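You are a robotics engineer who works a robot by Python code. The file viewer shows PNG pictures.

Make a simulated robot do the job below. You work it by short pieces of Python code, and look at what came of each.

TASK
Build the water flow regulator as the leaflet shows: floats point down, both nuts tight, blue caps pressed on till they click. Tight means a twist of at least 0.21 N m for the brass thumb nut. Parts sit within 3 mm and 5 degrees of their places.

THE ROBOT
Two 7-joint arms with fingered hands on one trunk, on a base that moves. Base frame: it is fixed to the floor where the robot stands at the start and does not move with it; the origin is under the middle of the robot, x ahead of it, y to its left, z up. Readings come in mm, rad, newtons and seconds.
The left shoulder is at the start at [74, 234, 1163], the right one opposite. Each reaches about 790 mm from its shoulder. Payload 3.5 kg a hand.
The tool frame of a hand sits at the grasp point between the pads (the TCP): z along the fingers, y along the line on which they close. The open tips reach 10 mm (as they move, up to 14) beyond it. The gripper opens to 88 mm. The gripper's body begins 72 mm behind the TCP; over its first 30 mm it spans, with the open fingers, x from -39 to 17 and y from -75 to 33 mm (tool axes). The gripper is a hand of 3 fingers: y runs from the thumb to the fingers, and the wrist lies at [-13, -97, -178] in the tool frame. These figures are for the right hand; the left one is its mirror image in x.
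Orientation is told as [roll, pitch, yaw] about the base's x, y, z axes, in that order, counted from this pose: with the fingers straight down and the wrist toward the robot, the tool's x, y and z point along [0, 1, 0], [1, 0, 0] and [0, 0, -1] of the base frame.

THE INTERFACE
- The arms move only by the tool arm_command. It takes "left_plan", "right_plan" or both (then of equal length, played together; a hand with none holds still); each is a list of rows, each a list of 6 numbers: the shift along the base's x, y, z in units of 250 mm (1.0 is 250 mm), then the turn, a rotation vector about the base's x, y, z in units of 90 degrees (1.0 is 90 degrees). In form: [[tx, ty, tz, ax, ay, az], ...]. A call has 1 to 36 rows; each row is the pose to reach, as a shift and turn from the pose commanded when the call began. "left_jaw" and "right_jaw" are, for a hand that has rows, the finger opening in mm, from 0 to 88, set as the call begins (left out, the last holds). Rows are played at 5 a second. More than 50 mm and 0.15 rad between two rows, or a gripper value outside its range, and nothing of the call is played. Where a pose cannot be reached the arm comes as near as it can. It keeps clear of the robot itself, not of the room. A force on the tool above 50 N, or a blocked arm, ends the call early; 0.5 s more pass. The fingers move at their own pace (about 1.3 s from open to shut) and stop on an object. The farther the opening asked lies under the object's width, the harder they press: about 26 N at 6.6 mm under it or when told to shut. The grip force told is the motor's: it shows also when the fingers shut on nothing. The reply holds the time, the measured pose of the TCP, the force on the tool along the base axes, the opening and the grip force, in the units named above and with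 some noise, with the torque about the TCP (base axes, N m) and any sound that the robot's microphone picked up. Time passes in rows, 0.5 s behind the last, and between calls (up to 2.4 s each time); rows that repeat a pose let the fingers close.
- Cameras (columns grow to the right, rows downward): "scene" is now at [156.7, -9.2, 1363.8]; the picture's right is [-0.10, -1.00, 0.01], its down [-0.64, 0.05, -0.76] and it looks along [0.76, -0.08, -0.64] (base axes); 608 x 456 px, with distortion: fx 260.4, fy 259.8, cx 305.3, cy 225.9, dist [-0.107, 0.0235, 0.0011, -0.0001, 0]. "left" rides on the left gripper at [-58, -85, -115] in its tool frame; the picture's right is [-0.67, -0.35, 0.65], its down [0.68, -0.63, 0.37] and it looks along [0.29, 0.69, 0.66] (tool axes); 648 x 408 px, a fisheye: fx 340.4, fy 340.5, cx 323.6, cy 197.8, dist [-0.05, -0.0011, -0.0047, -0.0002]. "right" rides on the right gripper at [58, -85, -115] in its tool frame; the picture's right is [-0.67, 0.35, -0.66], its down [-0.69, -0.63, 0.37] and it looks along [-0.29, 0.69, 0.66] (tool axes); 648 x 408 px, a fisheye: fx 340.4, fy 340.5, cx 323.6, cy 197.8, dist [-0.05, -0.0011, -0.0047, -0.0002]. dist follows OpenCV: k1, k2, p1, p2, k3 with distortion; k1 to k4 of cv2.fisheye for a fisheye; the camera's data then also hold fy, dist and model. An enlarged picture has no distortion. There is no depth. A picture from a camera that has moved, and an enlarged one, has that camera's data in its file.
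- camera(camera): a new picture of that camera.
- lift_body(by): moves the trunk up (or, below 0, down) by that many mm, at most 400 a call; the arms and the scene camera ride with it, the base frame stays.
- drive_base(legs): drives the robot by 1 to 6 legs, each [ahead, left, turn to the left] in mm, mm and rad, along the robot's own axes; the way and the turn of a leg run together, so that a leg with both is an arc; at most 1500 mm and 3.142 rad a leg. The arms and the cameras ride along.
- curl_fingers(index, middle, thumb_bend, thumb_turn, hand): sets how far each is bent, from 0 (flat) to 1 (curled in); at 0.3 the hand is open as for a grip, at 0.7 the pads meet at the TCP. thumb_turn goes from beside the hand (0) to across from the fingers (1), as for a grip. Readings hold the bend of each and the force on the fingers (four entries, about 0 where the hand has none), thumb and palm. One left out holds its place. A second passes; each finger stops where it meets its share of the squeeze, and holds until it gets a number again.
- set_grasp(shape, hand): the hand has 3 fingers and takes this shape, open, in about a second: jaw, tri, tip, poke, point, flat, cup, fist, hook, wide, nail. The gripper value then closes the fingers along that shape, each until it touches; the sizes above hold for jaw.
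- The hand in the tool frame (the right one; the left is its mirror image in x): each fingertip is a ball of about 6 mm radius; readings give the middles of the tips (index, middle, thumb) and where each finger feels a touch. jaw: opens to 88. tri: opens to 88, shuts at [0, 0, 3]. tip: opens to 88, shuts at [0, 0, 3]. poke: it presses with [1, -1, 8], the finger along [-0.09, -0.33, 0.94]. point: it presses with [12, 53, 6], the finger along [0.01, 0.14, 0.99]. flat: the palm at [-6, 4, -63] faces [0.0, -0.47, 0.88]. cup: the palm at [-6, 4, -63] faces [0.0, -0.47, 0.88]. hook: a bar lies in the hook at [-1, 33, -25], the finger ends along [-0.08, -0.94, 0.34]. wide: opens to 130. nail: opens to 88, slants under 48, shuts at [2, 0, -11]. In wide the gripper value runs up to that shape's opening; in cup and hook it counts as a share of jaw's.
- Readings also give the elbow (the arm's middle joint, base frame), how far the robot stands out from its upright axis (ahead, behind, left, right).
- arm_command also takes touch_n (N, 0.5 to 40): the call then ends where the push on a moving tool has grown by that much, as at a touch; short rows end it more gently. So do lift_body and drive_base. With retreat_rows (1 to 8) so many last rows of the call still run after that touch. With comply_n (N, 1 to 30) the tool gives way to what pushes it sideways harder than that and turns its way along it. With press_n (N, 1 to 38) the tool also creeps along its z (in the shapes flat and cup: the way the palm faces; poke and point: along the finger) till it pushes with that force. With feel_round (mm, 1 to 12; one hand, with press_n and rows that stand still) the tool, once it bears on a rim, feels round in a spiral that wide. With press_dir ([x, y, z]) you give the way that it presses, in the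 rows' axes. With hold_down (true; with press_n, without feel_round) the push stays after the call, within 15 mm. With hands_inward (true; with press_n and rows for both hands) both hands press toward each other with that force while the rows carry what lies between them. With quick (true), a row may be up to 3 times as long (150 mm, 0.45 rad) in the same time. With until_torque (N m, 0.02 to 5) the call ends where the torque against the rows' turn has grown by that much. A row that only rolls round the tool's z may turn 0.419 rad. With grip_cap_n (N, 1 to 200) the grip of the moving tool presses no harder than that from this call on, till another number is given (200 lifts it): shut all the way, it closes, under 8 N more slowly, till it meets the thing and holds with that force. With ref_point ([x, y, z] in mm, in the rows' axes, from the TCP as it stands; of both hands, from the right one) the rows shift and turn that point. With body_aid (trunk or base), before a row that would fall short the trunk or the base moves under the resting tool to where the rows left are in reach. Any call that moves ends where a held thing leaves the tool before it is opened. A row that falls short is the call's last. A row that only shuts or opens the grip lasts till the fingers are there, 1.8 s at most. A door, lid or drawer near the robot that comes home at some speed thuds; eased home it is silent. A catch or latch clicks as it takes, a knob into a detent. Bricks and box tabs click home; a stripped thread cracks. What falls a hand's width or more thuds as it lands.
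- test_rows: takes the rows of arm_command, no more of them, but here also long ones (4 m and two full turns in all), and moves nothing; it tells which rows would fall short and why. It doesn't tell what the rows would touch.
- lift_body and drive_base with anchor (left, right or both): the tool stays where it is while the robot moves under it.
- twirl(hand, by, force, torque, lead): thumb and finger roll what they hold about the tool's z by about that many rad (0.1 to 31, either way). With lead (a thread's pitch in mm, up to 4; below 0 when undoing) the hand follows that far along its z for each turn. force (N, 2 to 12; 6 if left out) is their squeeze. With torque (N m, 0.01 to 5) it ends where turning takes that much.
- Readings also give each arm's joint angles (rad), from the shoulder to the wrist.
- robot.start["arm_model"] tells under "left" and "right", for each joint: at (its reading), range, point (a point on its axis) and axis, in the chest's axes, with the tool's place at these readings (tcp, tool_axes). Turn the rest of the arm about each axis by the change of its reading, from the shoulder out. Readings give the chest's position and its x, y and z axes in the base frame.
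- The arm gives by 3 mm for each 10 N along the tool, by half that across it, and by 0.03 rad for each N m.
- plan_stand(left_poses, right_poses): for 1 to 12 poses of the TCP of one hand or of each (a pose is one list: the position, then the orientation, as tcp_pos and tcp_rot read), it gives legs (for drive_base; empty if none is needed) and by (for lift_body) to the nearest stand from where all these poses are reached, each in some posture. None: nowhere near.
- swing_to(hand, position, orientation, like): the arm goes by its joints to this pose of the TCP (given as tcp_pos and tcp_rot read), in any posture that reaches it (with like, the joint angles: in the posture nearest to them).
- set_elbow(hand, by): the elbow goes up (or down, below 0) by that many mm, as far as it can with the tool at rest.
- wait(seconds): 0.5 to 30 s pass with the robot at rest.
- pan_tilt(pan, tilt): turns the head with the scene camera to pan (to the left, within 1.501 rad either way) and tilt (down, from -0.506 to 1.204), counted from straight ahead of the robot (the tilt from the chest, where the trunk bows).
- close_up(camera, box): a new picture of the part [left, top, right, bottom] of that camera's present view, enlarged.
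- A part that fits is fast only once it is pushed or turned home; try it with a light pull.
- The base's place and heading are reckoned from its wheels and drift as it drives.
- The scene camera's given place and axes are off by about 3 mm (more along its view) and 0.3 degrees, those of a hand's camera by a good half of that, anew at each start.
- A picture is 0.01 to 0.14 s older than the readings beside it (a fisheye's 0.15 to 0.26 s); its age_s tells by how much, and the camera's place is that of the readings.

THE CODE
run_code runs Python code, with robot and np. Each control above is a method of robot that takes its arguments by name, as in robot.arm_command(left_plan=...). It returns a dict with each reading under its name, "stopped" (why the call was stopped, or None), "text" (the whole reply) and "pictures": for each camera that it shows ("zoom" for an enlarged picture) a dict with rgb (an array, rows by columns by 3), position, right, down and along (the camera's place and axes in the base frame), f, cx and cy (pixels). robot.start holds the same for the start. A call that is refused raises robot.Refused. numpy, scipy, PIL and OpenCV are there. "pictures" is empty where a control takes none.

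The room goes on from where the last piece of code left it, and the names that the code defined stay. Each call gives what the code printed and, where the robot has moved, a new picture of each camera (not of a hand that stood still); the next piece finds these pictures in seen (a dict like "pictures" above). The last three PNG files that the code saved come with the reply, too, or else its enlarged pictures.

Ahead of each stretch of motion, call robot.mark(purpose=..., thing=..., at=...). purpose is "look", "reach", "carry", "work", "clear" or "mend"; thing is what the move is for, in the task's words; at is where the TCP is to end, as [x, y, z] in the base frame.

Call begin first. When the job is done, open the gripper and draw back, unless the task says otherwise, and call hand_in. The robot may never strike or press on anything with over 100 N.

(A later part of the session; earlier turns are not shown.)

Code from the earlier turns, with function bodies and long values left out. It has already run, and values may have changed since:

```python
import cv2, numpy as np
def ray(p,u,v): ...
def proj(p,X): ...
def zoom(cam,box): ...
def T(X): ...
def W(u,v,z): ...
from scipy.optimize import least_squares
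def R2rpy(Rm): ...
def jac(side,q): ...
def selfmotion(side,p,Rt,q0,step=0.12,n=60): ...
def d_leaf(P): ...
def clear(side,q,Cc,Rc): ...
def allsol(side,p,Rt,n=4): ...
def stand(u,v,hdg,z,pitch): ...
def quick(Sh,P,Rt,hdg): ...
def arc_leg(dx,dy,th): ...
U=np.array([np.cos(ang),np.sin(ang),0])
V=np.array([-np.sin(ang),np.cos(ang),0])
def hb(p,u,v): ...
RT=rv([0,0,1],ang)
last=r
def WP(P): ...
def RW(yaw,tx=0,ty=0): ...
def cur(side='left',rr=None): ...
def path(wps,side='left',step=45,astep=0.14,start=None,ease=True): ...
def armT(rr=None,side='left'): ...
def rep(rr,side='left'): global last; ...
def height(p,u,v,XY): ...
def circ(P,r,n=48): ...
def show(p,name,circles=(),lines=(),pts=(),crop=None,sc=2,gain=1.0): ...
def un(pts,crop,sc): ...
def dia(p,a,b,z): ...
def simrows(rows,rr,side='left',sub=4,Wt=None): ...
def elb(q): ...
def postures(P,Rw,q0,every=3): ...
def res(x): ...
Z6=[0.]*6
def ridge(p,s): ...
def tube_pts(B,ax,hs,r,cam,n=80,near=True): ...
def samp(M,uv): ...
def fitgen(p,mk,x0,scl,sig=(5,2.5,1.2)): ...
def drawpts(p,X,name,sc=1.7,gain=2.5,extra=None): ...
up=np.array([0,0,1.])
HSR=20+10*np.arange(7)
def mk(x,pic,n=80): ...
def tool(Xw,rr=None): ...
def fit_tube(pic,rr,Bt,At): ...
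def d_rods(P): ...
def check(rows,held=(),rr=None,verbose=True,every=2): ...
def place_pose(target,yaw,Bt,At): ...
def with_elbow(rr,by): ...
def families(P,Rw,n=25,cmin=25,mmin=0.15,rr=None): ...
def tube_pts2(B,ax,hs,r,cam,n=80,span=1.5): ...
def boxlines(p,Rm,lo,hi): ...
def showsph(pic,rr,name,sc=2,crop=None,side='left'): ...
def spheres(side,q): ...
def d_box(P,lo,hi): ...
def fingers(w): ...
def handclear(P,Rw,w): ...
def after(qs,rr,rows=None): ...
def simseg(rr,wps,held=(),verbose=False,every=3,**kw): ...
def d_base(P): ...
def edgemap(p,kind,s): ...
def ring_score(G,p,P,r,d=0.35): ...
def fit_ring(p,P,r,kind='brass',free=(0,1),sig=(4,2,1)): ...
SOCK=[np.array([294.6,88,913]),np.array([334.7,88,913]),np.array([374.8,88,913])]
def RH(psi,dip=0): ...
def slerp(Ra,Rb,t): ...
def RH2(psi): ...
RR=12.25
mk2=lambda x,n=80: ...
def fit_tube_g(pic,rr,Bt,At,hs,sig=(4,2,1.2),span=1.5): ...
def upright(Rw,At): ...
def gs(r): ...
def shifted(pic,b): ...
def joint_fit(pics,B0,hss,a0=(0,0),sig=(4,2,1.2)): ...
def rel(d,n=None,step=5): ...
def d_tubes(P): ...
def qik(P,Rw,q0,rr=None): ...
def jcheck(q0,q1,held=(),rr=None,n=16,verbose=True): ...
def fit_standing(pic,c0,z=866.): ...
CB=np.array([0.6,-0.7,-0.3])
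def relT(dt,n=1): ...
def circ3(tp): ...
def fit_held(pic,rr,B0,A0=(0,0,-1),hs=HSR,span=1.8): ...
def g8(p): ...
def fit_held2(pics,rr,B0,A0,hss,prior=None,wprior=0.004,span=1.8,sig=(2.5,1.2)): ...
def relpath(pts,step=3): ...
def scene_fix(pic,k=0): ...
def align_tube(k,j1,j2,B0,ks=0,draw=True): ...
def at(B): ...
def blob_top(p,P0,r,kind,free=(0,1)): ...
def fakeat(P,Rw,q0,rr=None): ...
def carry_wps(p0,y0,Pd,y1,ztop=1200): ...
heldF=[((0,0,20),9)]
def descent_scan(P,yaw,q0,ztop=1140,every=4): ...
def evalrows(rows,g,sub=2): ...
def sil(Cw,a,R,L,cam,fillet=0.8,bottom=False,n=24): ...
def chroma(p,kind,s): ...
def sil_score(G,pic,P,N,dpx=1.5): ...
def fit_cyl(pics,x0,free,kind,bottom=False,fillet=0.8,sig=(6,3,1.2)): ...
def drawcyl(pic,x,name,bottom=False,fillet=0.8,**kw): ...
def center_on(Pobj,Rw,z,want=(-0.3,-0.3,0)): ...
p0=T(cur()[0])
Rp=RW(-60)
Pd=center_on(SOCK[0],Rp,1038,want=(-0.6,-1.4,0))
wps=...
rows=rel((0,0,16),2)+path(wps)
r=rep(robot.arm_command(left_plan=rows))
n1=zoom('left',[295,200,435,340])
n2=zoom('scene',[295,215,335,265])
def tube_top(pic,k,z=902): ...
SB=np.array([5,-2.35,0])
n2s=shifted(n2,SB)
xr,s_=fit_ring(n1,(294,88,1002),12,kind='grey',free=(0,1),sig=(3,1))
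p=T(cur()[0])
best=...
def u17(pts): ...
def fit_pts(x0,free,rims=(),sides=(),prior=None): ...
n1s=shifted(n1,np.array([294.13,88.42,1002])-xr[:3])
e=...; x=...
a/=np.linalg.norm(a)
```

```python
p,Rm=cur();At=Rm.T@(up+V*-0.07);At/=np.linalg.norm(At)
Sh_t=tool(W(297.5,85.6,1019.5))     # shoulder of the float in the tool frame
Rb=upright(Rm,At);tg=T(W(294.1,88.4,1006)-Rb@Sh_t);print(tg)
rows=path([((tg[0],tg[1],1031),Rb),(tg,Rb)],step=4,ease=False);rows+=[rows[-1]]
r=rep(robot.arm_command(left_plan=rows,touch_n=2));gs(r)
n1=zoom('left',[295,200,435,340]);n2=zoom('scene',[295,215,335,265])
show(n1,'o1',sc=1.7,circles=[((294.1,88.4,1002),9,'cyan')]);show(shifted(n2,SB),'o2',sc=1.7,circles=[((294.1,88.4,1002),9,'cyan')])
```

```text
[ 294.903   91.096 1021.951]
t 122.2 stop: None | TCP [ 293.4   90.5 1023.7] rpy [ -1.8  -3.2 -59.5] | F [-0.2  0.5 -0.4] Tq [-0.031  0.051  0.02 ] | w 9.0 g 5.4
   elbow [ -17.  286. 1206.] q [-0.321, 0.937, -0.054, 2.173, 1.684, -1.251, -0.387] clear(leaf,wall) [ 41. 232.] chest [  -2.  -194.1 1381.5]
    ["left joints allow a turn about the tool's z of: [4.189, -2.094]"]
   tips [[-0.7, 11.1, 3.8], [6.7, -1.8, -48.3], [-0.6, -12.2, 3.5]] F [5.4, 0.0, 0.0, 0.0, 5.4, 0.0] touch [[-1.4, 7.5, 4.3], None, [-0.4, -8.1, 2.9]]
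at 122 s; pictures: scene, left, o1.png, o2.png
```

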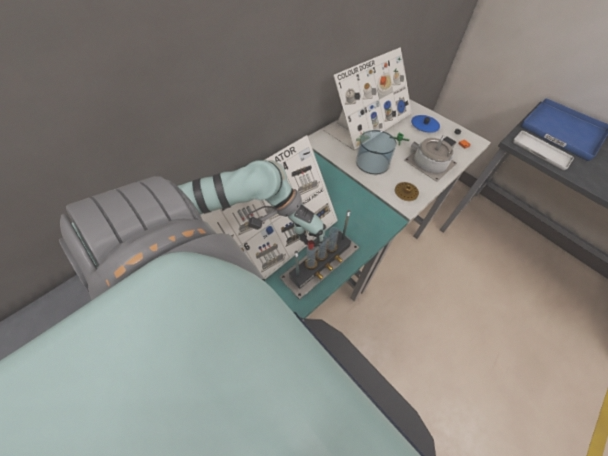

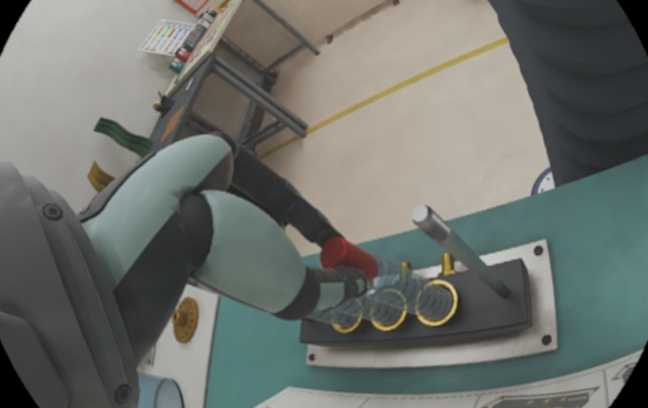

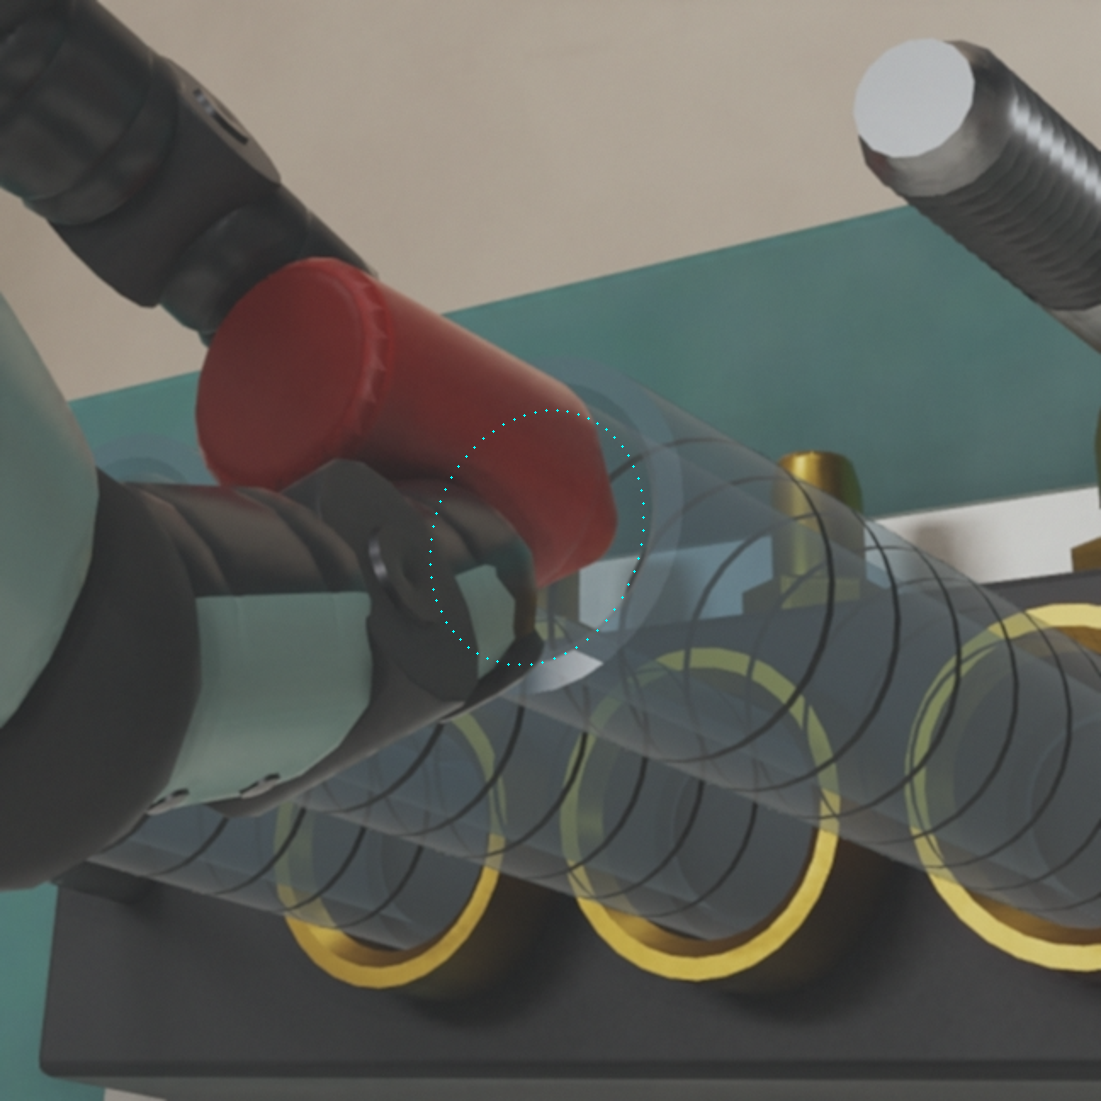

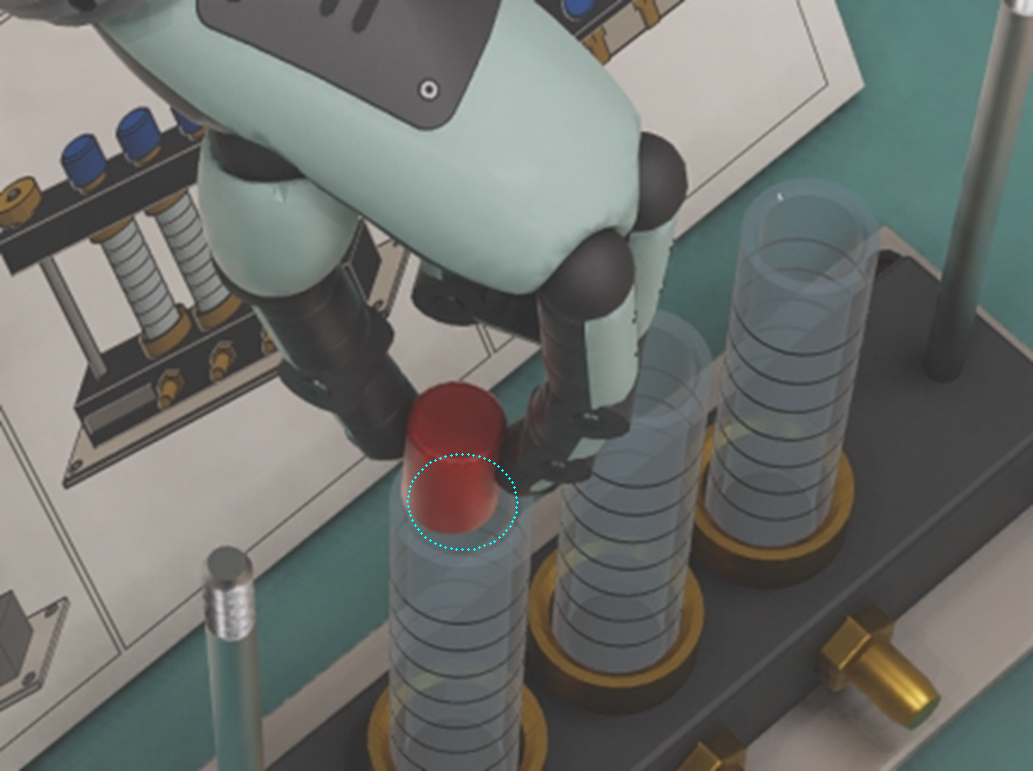

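```python
r=rep(robot.arm_command(left_plan=relpath([(1.2,-0.9,-2),(1.2,-0.9,-10.5)]),touch_n=2));gs(r)
n1=zoom('left',[295,200,435,340]);n2=zoom('scene',[295,215,335,265])
```

```text
t 123.4 stop: None | TCP [ 292.9   89.5 1012.7] rpy [ -1.8  -3.2 -59.5] | F [ 0.3  0.2 -0.5] Tq [ 0.019 -0.012  0.03 ] | w 9.0 g 5.1
   elbow [ -15.  282. 1202.] q [-0.316, 0.915, -0.075, 2.145, 1.665, -1.241, -0.417] clear(leaf,wall) [ 37. 236.] chest [  -2.  -194.1 1381.5]
    ["left joints allow a turn about the tool's z of: [4.014, -1.92]"]
   tips [[-0.7, 11.1, 3.8], [6.7, -1.8, -48.3], [0.2, -12.4, 2.8]] F [5.3, 0.0, 0.0, 0.0, 5.2, 0.0] touch [[-0.7, 6.4, 4.1], None, [0.1, -7.6, 3.0]]
at 123 s; pictures: scene, left, 203_zoom.png, 204_zoom.png
```

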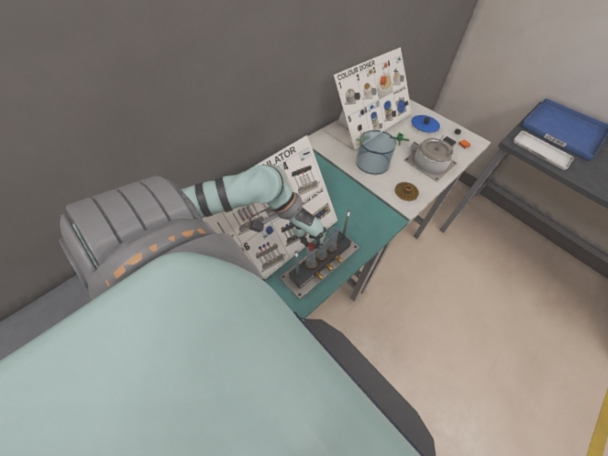

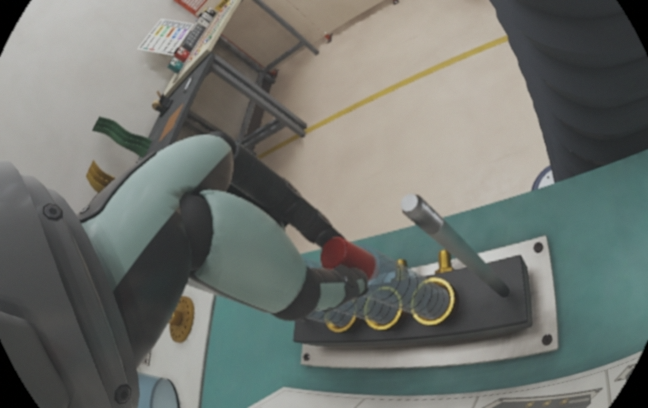

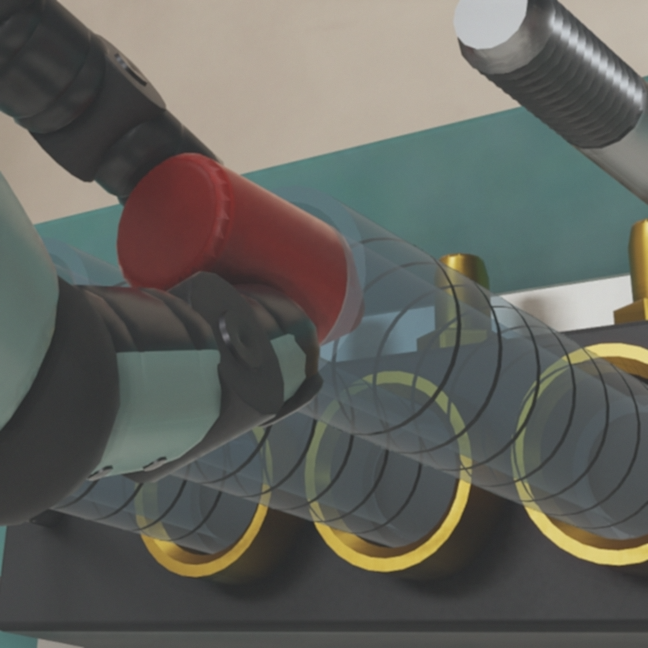

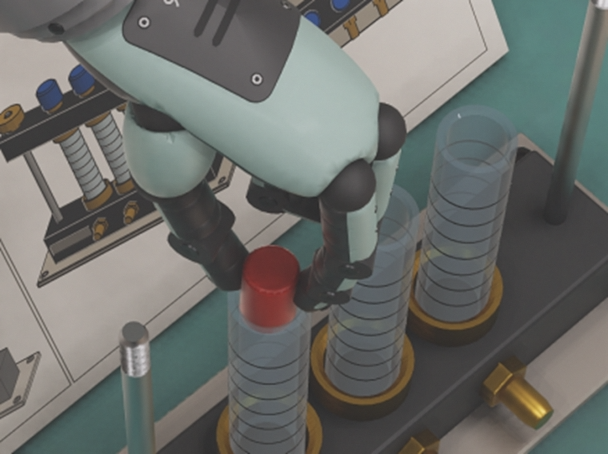

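```python
robot.mark(purpose='clear',thing='first float in the left tube',at=list(WP(T(cur()[0])+[0,0,25])))
r=rep(robot.arm_command(left_plan=[Z6,Z6,Z6]+rel((0,0,25),1),left_jaw=34))
n2=zoom('scene',[290,215,345,285]);n1=zoom('left',[330,220,480,350])
```

```text
t 125.9 stop: None | TCP [ 295.6   89.6 1037.5] rpy [ -1.8  -3.2 -59.5] | F [ 0.3 -0.1  0. ] Tq [-0.017  0.048  0.01 ] | w 31.8 g 0.0
   elbow [ -17.  292. 1211.] q [-0.311, 0.963, -0.033, 2.204, 1.707, -1.269, -0.342] clear(leaf,wall) [ 43. 226.] chest [  -0.6 -193.5 1378.5]
    ["left joints allow a turn about the tool's z of: [4.014, -2.094]", 'heard: thud']
at 126 s; pictures: scene, left, 207_zoom.png, 208_zoom.png
```

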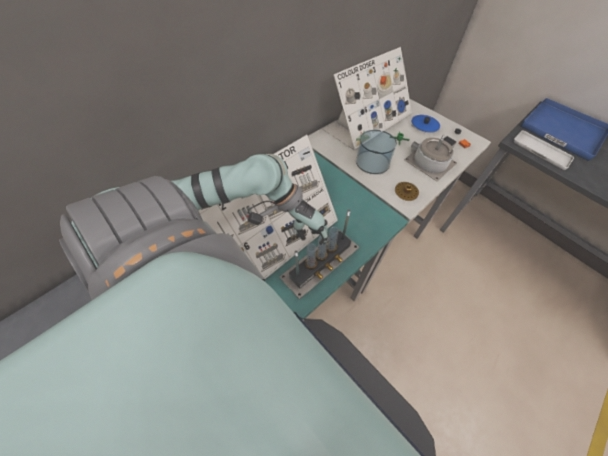

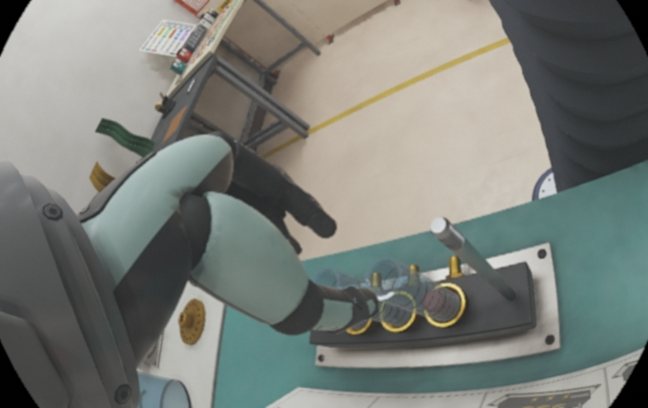

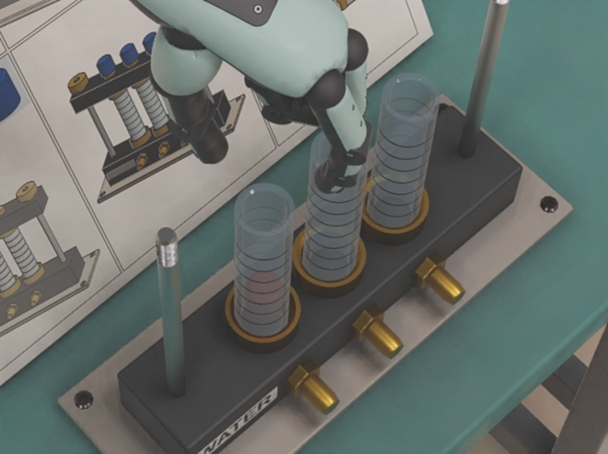

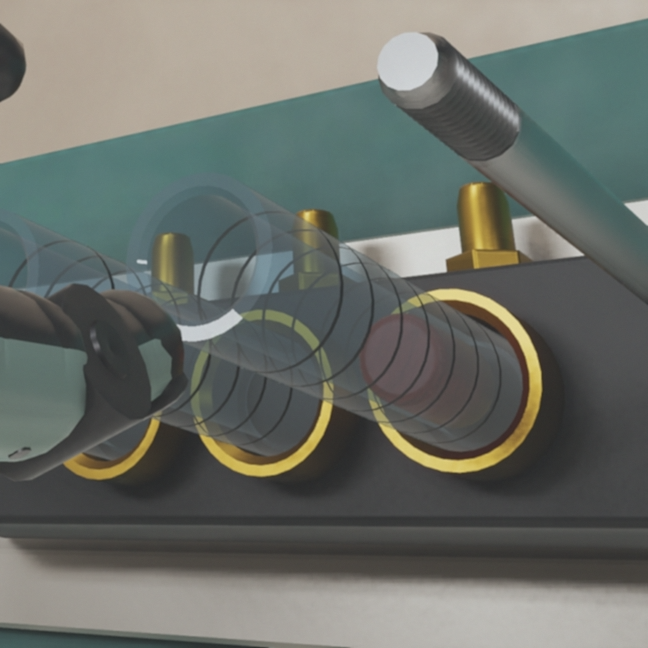

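```python
def go_wps(p0,P,yaw,y0,z1=1120):
    p0=np.array(p0,float)
    return [(p0+[0,8,40],None),((p0[0]+3,150,1130),RW(y0)),(((p0[0]+P[0])/2+30,265,1185),RW(y0+(yaw-y0)*.45)),((P[0]+25,P[1]-22,1182),RW(yaw)),((P[0],P[1],z1),RW(yaw))]
for P in ((194.5,405.5,893),(249,405.5,893)):
  for zm in (1030,990):
    f=simseg(last,go_wps(T(cur()[0]),P,-25,-58,zm)[:-1]+[((P[0],P[1],1110),None),((P[0],P[1],zm),None)]);print(zm,f['left_joint angles'].round(2),elb(f['left_joint angles']).round(0))
    for by in (50,80,110):
        g=with_elbow(f,by);print('  ',by,g['left_joint angles'].round(2),end=' ');g=simseg(g,[(P,None)])
```

```text
rows 14 worst leaf,wall,rod/held,limit [53.61 71.61 26.52  0.24]
1030 [-0.61  0.8   0.73  1.57  2.04 -1.55 -0.71] [-105.  267. 1222.]
   50 [-0.75  0.96  0.59  1.56  2.15 -1.29 -0.84] rows 5 worst leaf,wall,rod/held,limit [15.27 71.58 50.97  0.44]
   80 [-0.83  1.06  0.52  1.56  2.24 -1.14 -0.93] rows 5 worst leaf,wall,rod/held,limit [24.34 71.55 50.99  0.37]
   110 [-0.9   1.17  0.45  1.55  2.35 -1.   -1.03] rows 5 worst leaf,wall,rod/held,limit [32.58 71.54 50.96  0.31]
rows 14 worst leaf,wall,rod/held,limit [48.41 71.56 26.95  0.24]
990 [-0.55  0.74  0.69  1.48  1.97 -1.52 -0.81] [ -94.  257. 1201.]
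   50 [-0.68  0.93  0.5   1.47  2.11 -1.24 -0.93] rows 4 worst leaf,wall,rod/held,limit [17.1  71.6  50.97  0.51]
   80 [-0.74  1.03  0.41  1.47  2.22 -1.1  -1.02] rows 4 worst leaf,wall,rod/held,limit [26.   71.6  50.96  0.45]
   110 [-0.8   1.15  0.3   1.47  2.37 -0.95 -1.14] rows 4 worst leaf,wall,rod/held,limit [35.61 71.55 50.95  0.4 ]
rows 13 worst leaf,wall,rod/held,limit [54.34 71.56 26.87  0.24]
1030 [-0.5   0.9   0.6   1.51  2.   -1.46 -0.67] [ -68.  288. 1227.]
   50 [-0.62  1.07  0.46  1.5   2.13 -1.2  -0.79] rows 5 worst leaf,wall,rod/held,limit [-1.12 71.55 50.95  0.57]
   80 [-0.69  1.2   0.35  1.49  2.26 -1.04 -0.9 ] rows 5 worst leaf,wall,rod/held,limit [13.3  71.55 50.94  0.51]
   110 [-0.74  1.3   0.27  1.49  2.39 -0.92 -1.01] rows 5 worst leaf,wall,rod/held,limit [24.06 71.54 51.02  0.46]
rows 14 worst leaf,wall,rod/held,limit [37.98 71.56 26.82  0.24]
990 [-0.44  0.84  0.56  1.42  1.94 -1.43 -0.77] [ -58.  278. 1207.]
   50 [-0.55  1.03  0.36  1.41  2.11 -1.16 -0.89] rows 4 worst leaf,wall,rod/held,limit [ 1.47 71.59 51.    0.64]
   80 [-0.6   1.16  0.23  1.41  2.25 -1.   -0.99] rows 4 worst leaf,wall,rod/held,limit [15.82 71.54 51.03  0.6 ]
   110 [-0.63  1.28  0.11  1.4   2.41 -0.87 -1.11] rows 4 worst leaf,wall,rod/held,limit [28.55 71.52 51.05  0.47]
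at 126 s; pictures: none, as the robot has not moved
```

```python
def to_pick(P,yaw,zm=980,split=False):
    y0=np.degrees(R2rpy(RT.T@cur()[1]))[2]
    wp=go_wps(T(cur()[0]),P,yaw,y0,1110)
    if split:
        rep(robot.arm_command(left_plan=path(wp)));rows=path([((P[0],P[1],zm),RW(yaw))])
    else: rows=path(wp+[((P[0],P[1],zm),RW(yaw))])
    qs=check(rows,verbose=False);Cc,Rc=armT()
    assert min(min(clear('left',q,Cc,Rc)) for q in qs)>25
    rep(robot.arm_command(left_plan=rows))
robot.mark(purpose='reach',thing='second float',at=list(W(194.5,405.5,893)))
to_pick((194.5,405.5),-25)
r=rep(robot.set_elbow(hand='left',by=112))
check(path([((194.5,405.5,893),None)]),verbose=False)
m1=zoom('left',[330,215,470,345])
x,s_=fit_cyl([m1],[194.5,405.5,897.5,8,10,0,0],(0,1),'red');print(x,s_)
print(fit_cyl([m1],[194.5,405.5,897.5,8,10,0,0],(0,1,2),'red'))
drawcyl(m1,x,'o1')
```

```text
rows 15 worst leaf,wall,rod/held,limit [42.12 71.56 26.6   0.24]
t 129.3 stop: None | TCP [193.4 406.9 977.9] rpy [ -0.3  -0.3 -25.5] | F [ 0.2 -0.1 -0.6] Tq [-0.016  0.026 -0.04 ] | w 31.8 g 0.1
   elbow [ -83.  253. 1195.] q [-0.527, 0.733, 0.674, 1.442, 1.97, -1.522, -0.85] clear(leaf,wall) [43. 69.] chest [  -1.9 -192.5 1380.1]
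    ["left joints allow a turn about the tool's z of: [3.316, -4.363]"]
t 130.4 stop: None | TCP [193.3 407.4 978.3] rpy [ -0.3  -0.2 -25.4] | F [ 1.1 -1.6 -0.1] Tq [-0.003 -0.014  0.01 ] | w 31.8 g 0.2
   elbow [ -86.  313. 1307.] q [-0.764, 1.162, 0.232, 1.422, 2.41, -0.93, -1.203] clear(leaf,wall) [60. 69.] chest [  -1.6 -192.4 1381.4]
rows 2 worst leaf,wall,rod/held,limit [38.52 69.98 50.01  0.49]
[195.017 404.484 897.5     8.     10.      0.      0.   ] 0.5524917352179312
(array([195.297, 404.52 , 897.   ,   8.   ,  10.   ,   0.   ,   0.   ]), np.float64(0.5538070663594319))
at 130 s; pictures: scene, left, o1.png
```

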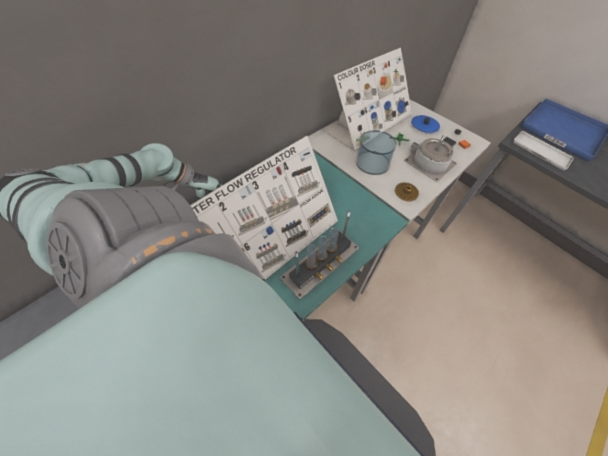

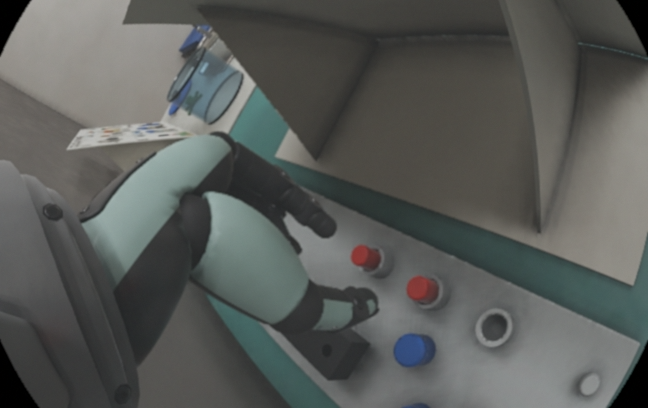

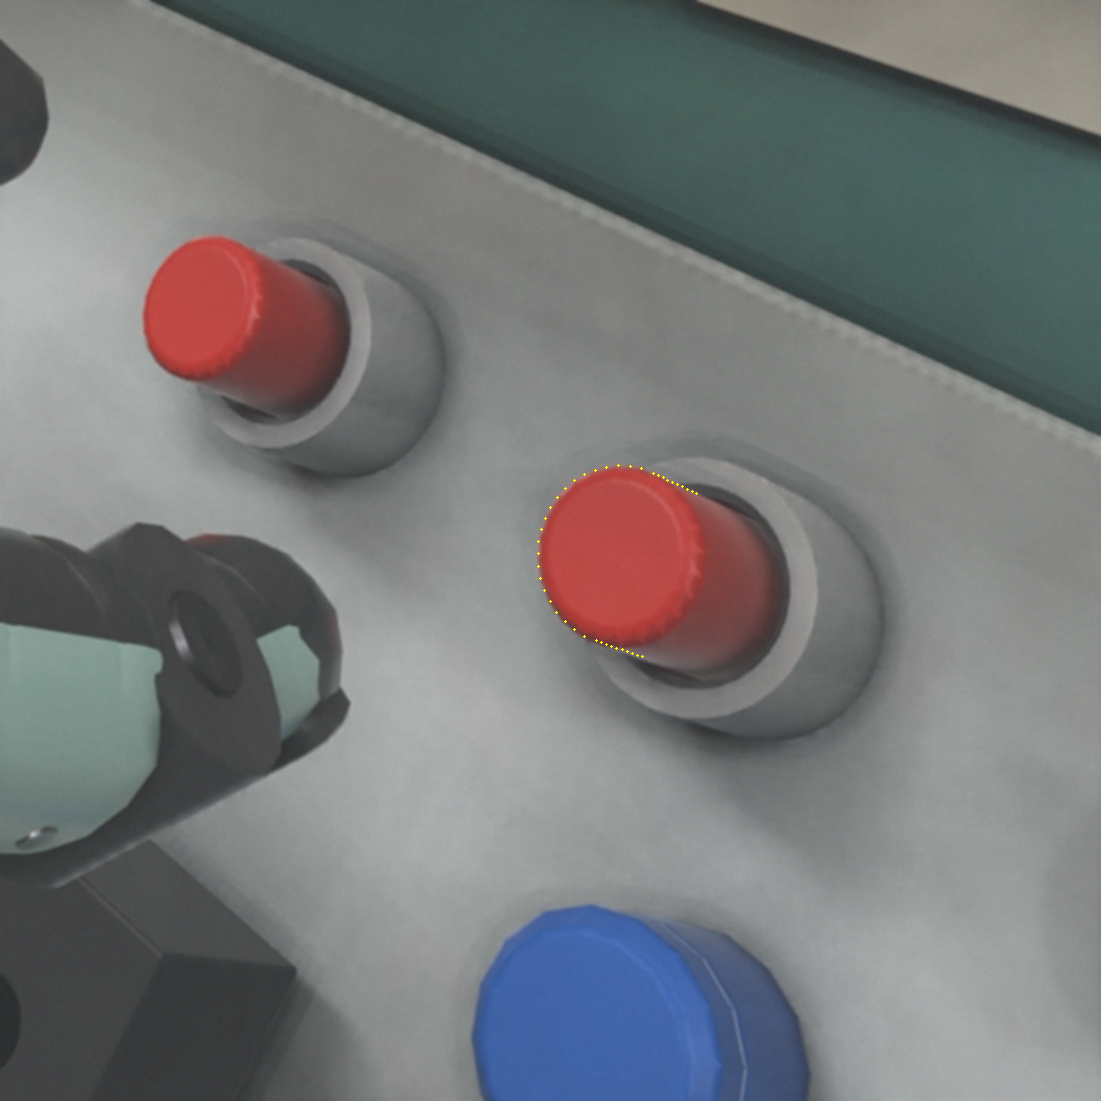

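```python
F3=fit_cyl([m1],[249.5,404.5,897.3,8,10,0,0],(0,1),'red');print(F3)
def grab_float(P):
    Rw=RW(-25)
    rep(robot.arm_command(left_plan=path([(center_on(P,Rw,896),Rw)],step=22)))
    m2=zoom('left',[295,215,405,325])
    x,s_=fit_cyl([m2],[*P,897.3,8,12,0,0],(0,1,2),'red');d=tool(W(*x[:3]))+CB;print(x,s_,'in tool',d)
    assert s_>0.33 and np.linalg.norm(d[:2])<6 and abs(x[2]-897.3)<4
    r=rep(robot.arm_command(left_plan=relT((d[0]+0.1,d[1]+0.3,d[2]+2.9))*6,left_jaw=0,grip_cap_n=5));gs(r)
    return zoom('left',[295,200,435,340])
m3=grab_float((195.1,404.5))
```

```text
(array([251.083, 404.339, 897.3  ,   8.   ,  10.   ,   0.   ,   0.   ]), np.float64(0.5231815281505111))
t 131.8 stop: None | TCP [195.5 404.4 896.7] rpy [  0.1  -0.1 -25. ] | F [-0.3 -0.2 -0.2] Tq [ 0.005 -0.009  0.   ] | w 31.8 g 0.1
   elbow [ -60.  299. 1242.] q [-0.525, 1.016, 0.072, 1.178, 2.347, -0.944, -1.339] clear(leaf,wall) [42. 72.] chest [  -2.5 -192.3 1381.2]
    ["left joints allow a turn about the tool's z of: [3.316, -1.396]"]
[195.93  405.58  895.537   8.     12.      0.      0.   ] 0.4128773874384138 in tool [ 1.817 -0.816  0.865]
t 133.4 stop: None | TCP [195.1 407.9 893.7] rpy [  0.2  -0.1 -25. ] | F [ 0.2  0.  -0.5] Tq [ 0.048  0.017 -0.01 ] | w 6.2 g 4.6
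   elbow [ -57.  298. 1240.] q [-0.513, 1.009, 0.07, 1.157, 2.347, -0.953, -1.347] clear(leaf,wall) [41. 70.] chest [  -2.8 -192.3 1381.3]
    ["left joints allow a turn about the tool's z of: [3.142, -0.698]"]
   tips [[-0.5, 9.2, 4.3], [6.8, -3.1, -45.2], [0.7, -13.9, 2.6]] F [6.7, 0.0, 0.0, 0.0, 6.0, 0.1] touch [[-1.2, 6.0, 3.7], None, [-0.8, -9.8, 2.6]]
at 133 s; pictures: scene, left, 215_zoom.png, 217_zoom.png
```

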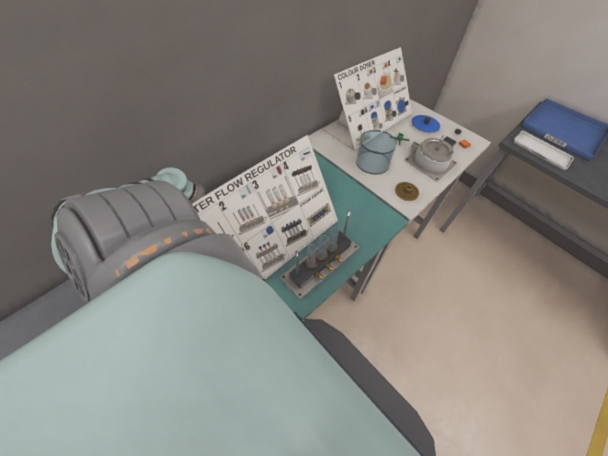

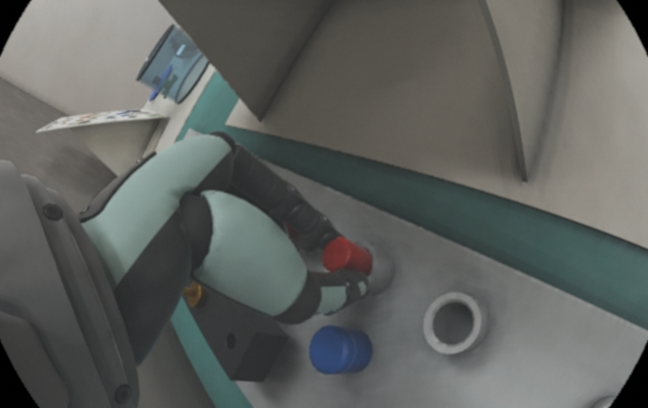

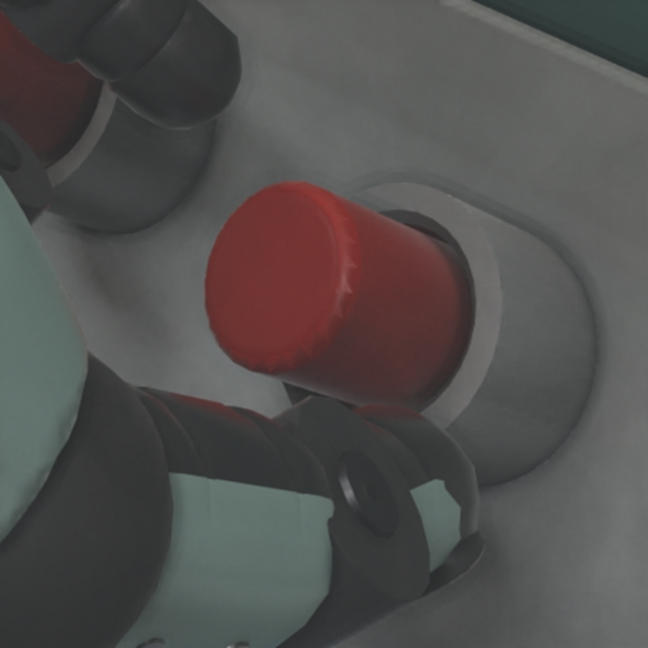

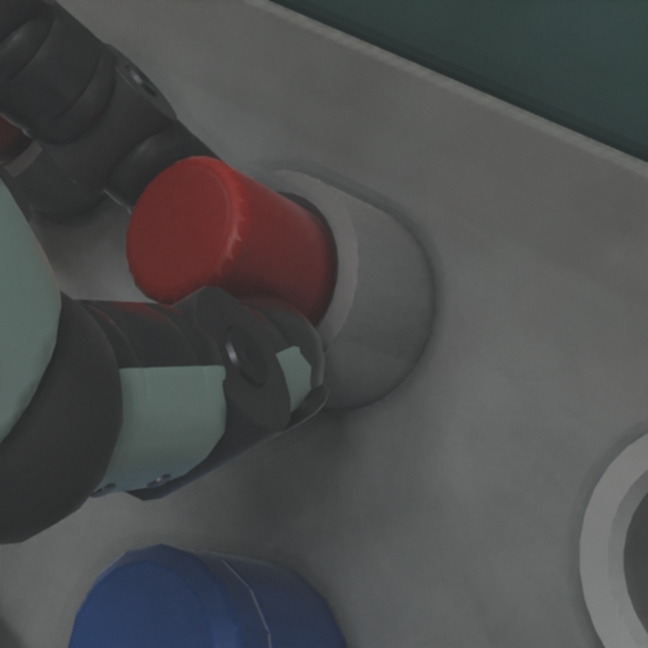

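```python
def carry_float(k):
    p0=T(cur()[0]);Rp=RW(-60)
    Pd=center_on(SOCK[k],Rp,1036,want=(-0.6,-2.0,0))
    robot.mark(purpose='carry',thing='float into the %s tube'%['left','middle','right'][k],at=list(WP(Pd-[0,0,23])))
    rows=rel((0,0,16),2)+path([(p0+[0,0,125],None)])
    check(rows,heldF,verbose=False)
    r=rep(robot.arm_command(left_plan=rows));gs(r)
    um=max(p0[0]+40,245)
    wps=[((p0[0]+6,p0[1],1110),RW(-25)),((um,380,1187),RW(-32)),(((um+Pd[0])/2+18,275,1198),RW(-46)),((Pd[0]+4,150,1135),Rp),(Pd+[0,3,35],Rp),(Pd,Rp)]
    rows=path(wps);rows+=[rows[-1]];check(rows,heldF,verbose=False)
    r=rep(robot.arm_command(left_plan=rows));gs(r)
def look_float(k):
    global n1,n2,n1s,n2s,TT
    c=proj(seen['scene'],WP(SOCK[k]+[-5,2.3,85])) if False else [(311,243),(322,235),(332,228)][k]
    n1=zoom('left',[295,200,435,340]);n2=zoom('scene',[c[0]-20,c[1]-27,c[0]+20,c[1]+23])
    n2s=shifted(n2,SB);TT,s_=tube_top(n2s,k);print('tube top',TT,s_)
    xr,s_=fit_ring(n1,TT,12,kind='grey',free=(0,1),sig=(3,1));print('hand ring',xr,s_)
    n1s=shifted(n1,TT-xr[:3])
    show(n1s,'o1',sc=1.7,circles=[(TT,12,'cyan')]);show(n2s,'o2',sc=1.7,circles=[(TT,12,'cyan')])
carry_float(1);look_float(1)
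```

```text
rows 6 worst leaf,wall,rod/held,limit [46.15 70.26 54.78  0.25]
t 135.0 stop: None | TCP [ 196.1  407.3 1019.5] rpy [  0.3   0.  -24.9] | F [-0.5  0.6 -0.3] Tq [-0.043 -0.026  0.02 ] | w 5.9 g 4.8
   elbow [-100.  315. 1332.] q [-0.881, 1.203, 0.37, 1.527, 2.396, -0.939, -1.103] clear(leaf,wall) [63. 71.] chest [  -2.9 -192.7 1383.1]
    ["left joints allow a turn about the tool's z of: [3.491, -0.524]"]
   tips [[-0.5, 9.2, 4.3], [7.5, -3.2, -47.1], [0.7, -13.9, 2.6]] F [6.3, 0.0, 0.0, 0.0, 5.9, 0.0] touch [[-2.5, 4.8, 4.3], None, [-0.7, -10.7, 2.9]]
rows 15 worst leaf,wall,rod/held,limit [69.82 69.95 45.9   0.02]
t 138.3 stop: None | TCP [ 334.4   87.1 1035.3] rpy [ -0.2   0.1 -59.9] | F [-0.5 -0.4  0.9] Tq [ 0.02   0.024 -0.02 ] | w 3.9 g 4.8
   elbow [  50.  322. 1261.] q [-0.056, 1.185, -0.344, 2.128, 1.634, -1.035, -0.271] clear(leaf,wall) [ 76. 197.] chest [  -1.6 -194.7 1381.4]
    ["left joints allow a turn about the tool's z of: [4.014, -2.443]"]
   tips [[-1.1, 7.5, 4.4], [7.5, -3.2, -47.1], [0.7, -13.9, 2.6]] F [6.1, 0.0, 0.0, 0.0, 5.5, 0.0] touch [[-0.3, 5.2, 3.8], None, [-1.2, -9.5, 3.2]]
tube top [ 334.309   87.612 1002.   ] 0.4086447549567329
hand ring [ 333.664   86.816 1002.      12.   ] 26.12593338907078
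at 138 s; pictures: scene, left, o1.png, o2.png
```

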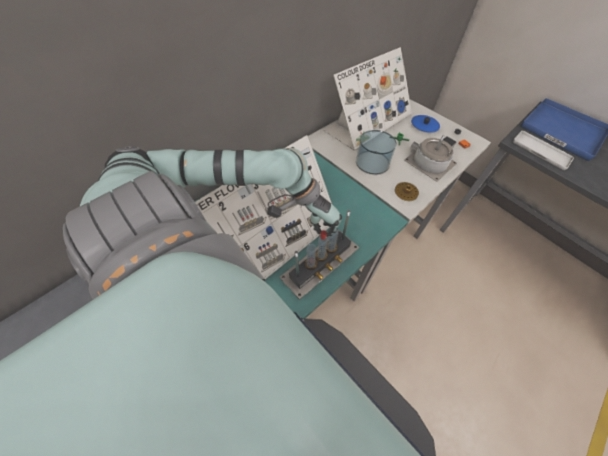

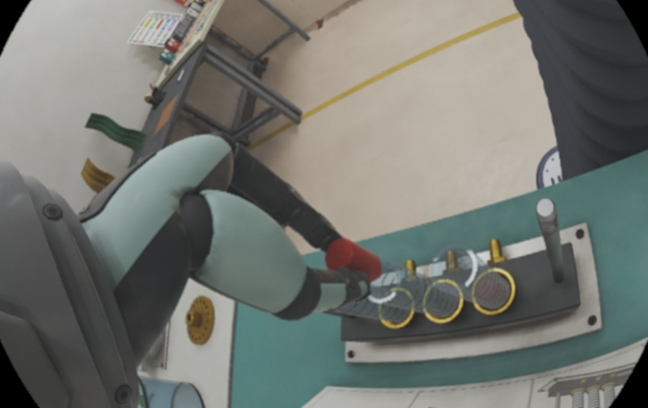

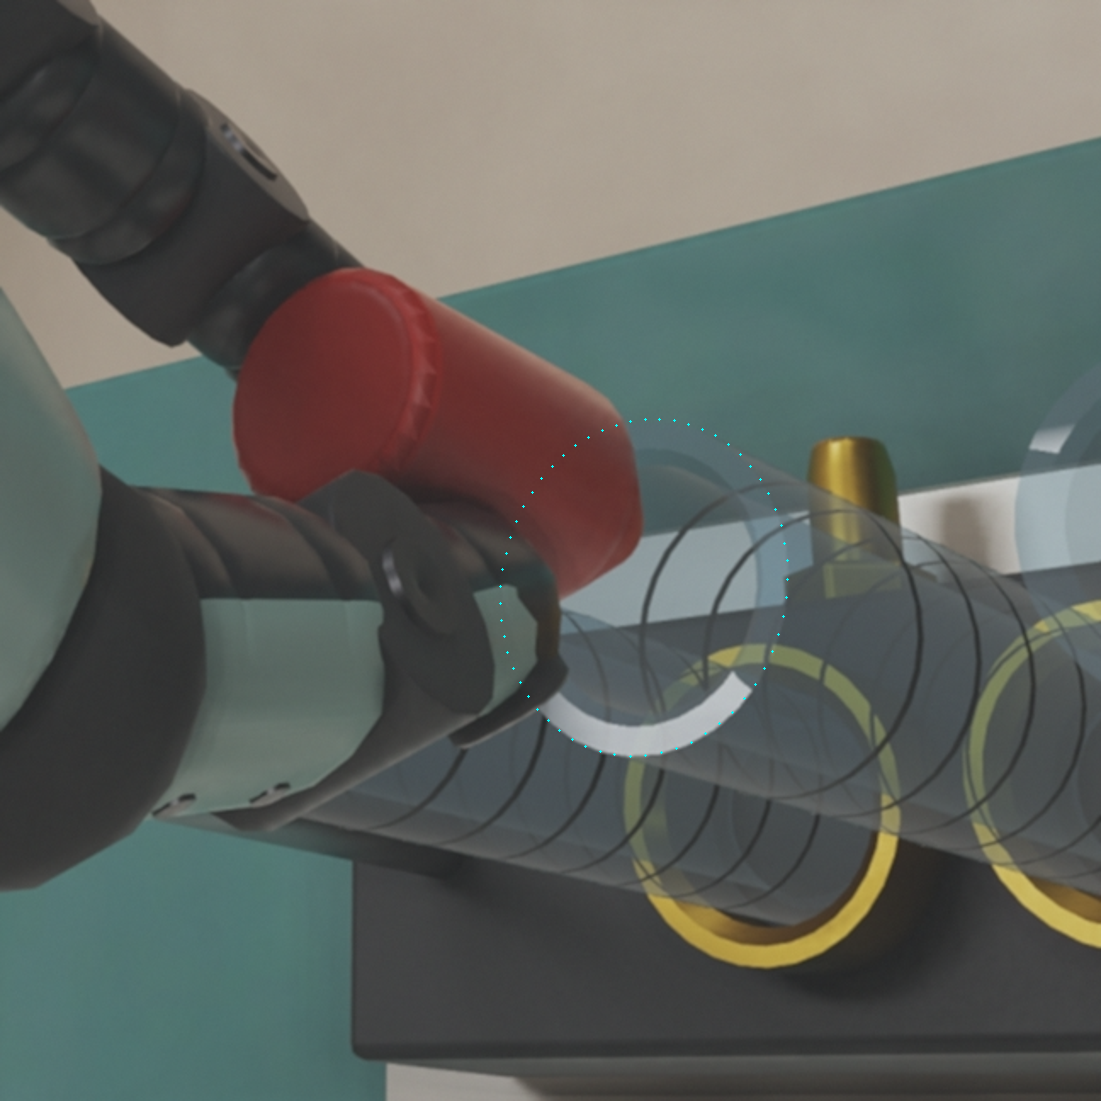

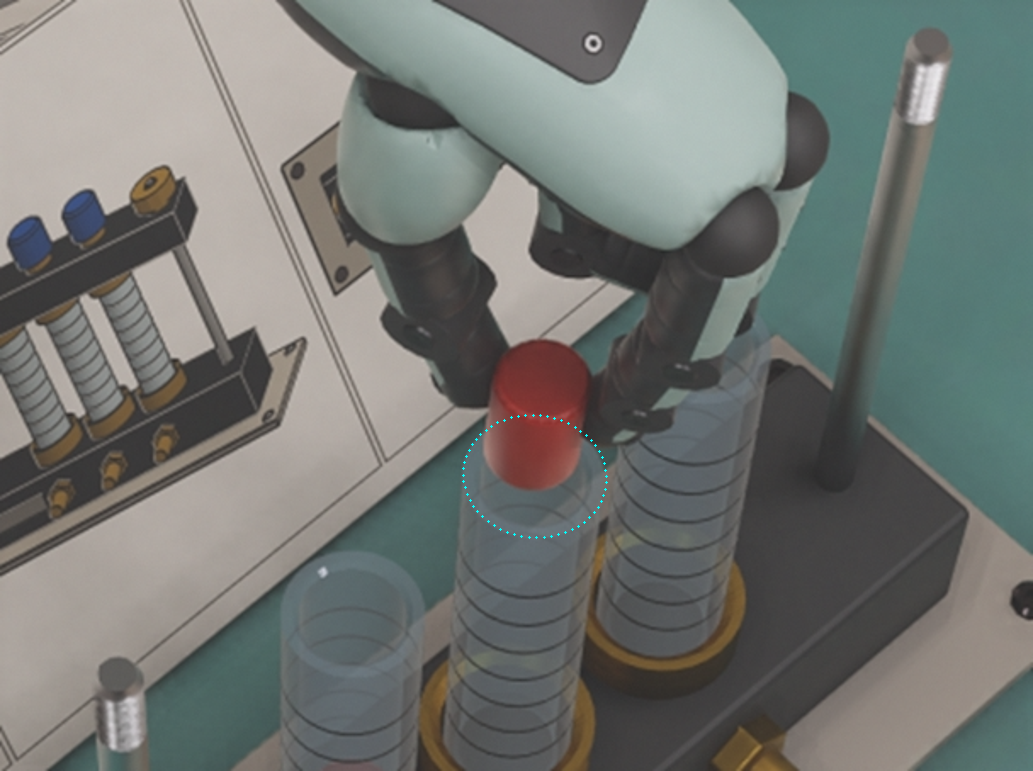

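```python
import inspect
print(cur())
```

```text
(array([1316. , -355.2, 1035.3]), array([[ 1.   , -0.021, -0.003],
       [-0.021, -1.   ,  0.001],
       [-0.003, -0.001, -1.   ]]))
at 138 s; pictures: none, as the robot has not moved
```

```python
look_float(1)
gs(last)
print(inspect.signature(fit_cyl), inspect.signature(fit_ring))
print(heldF)
```

```text
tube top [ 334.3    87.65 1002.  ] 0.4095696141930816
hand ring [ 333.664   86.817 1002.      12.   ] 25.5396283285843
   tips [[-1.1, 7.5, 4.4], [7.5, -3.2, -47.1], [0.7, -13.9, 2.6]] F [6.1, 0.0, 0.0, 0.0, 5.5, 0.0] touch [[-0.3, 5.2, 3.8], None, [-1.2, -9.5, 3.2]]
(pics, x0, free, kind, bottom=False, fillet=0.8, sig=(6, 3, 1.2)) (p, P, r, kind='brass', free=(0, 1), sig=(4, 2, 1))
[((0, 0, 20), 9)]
at 138 s; pictures: o1.png, o2.png
```

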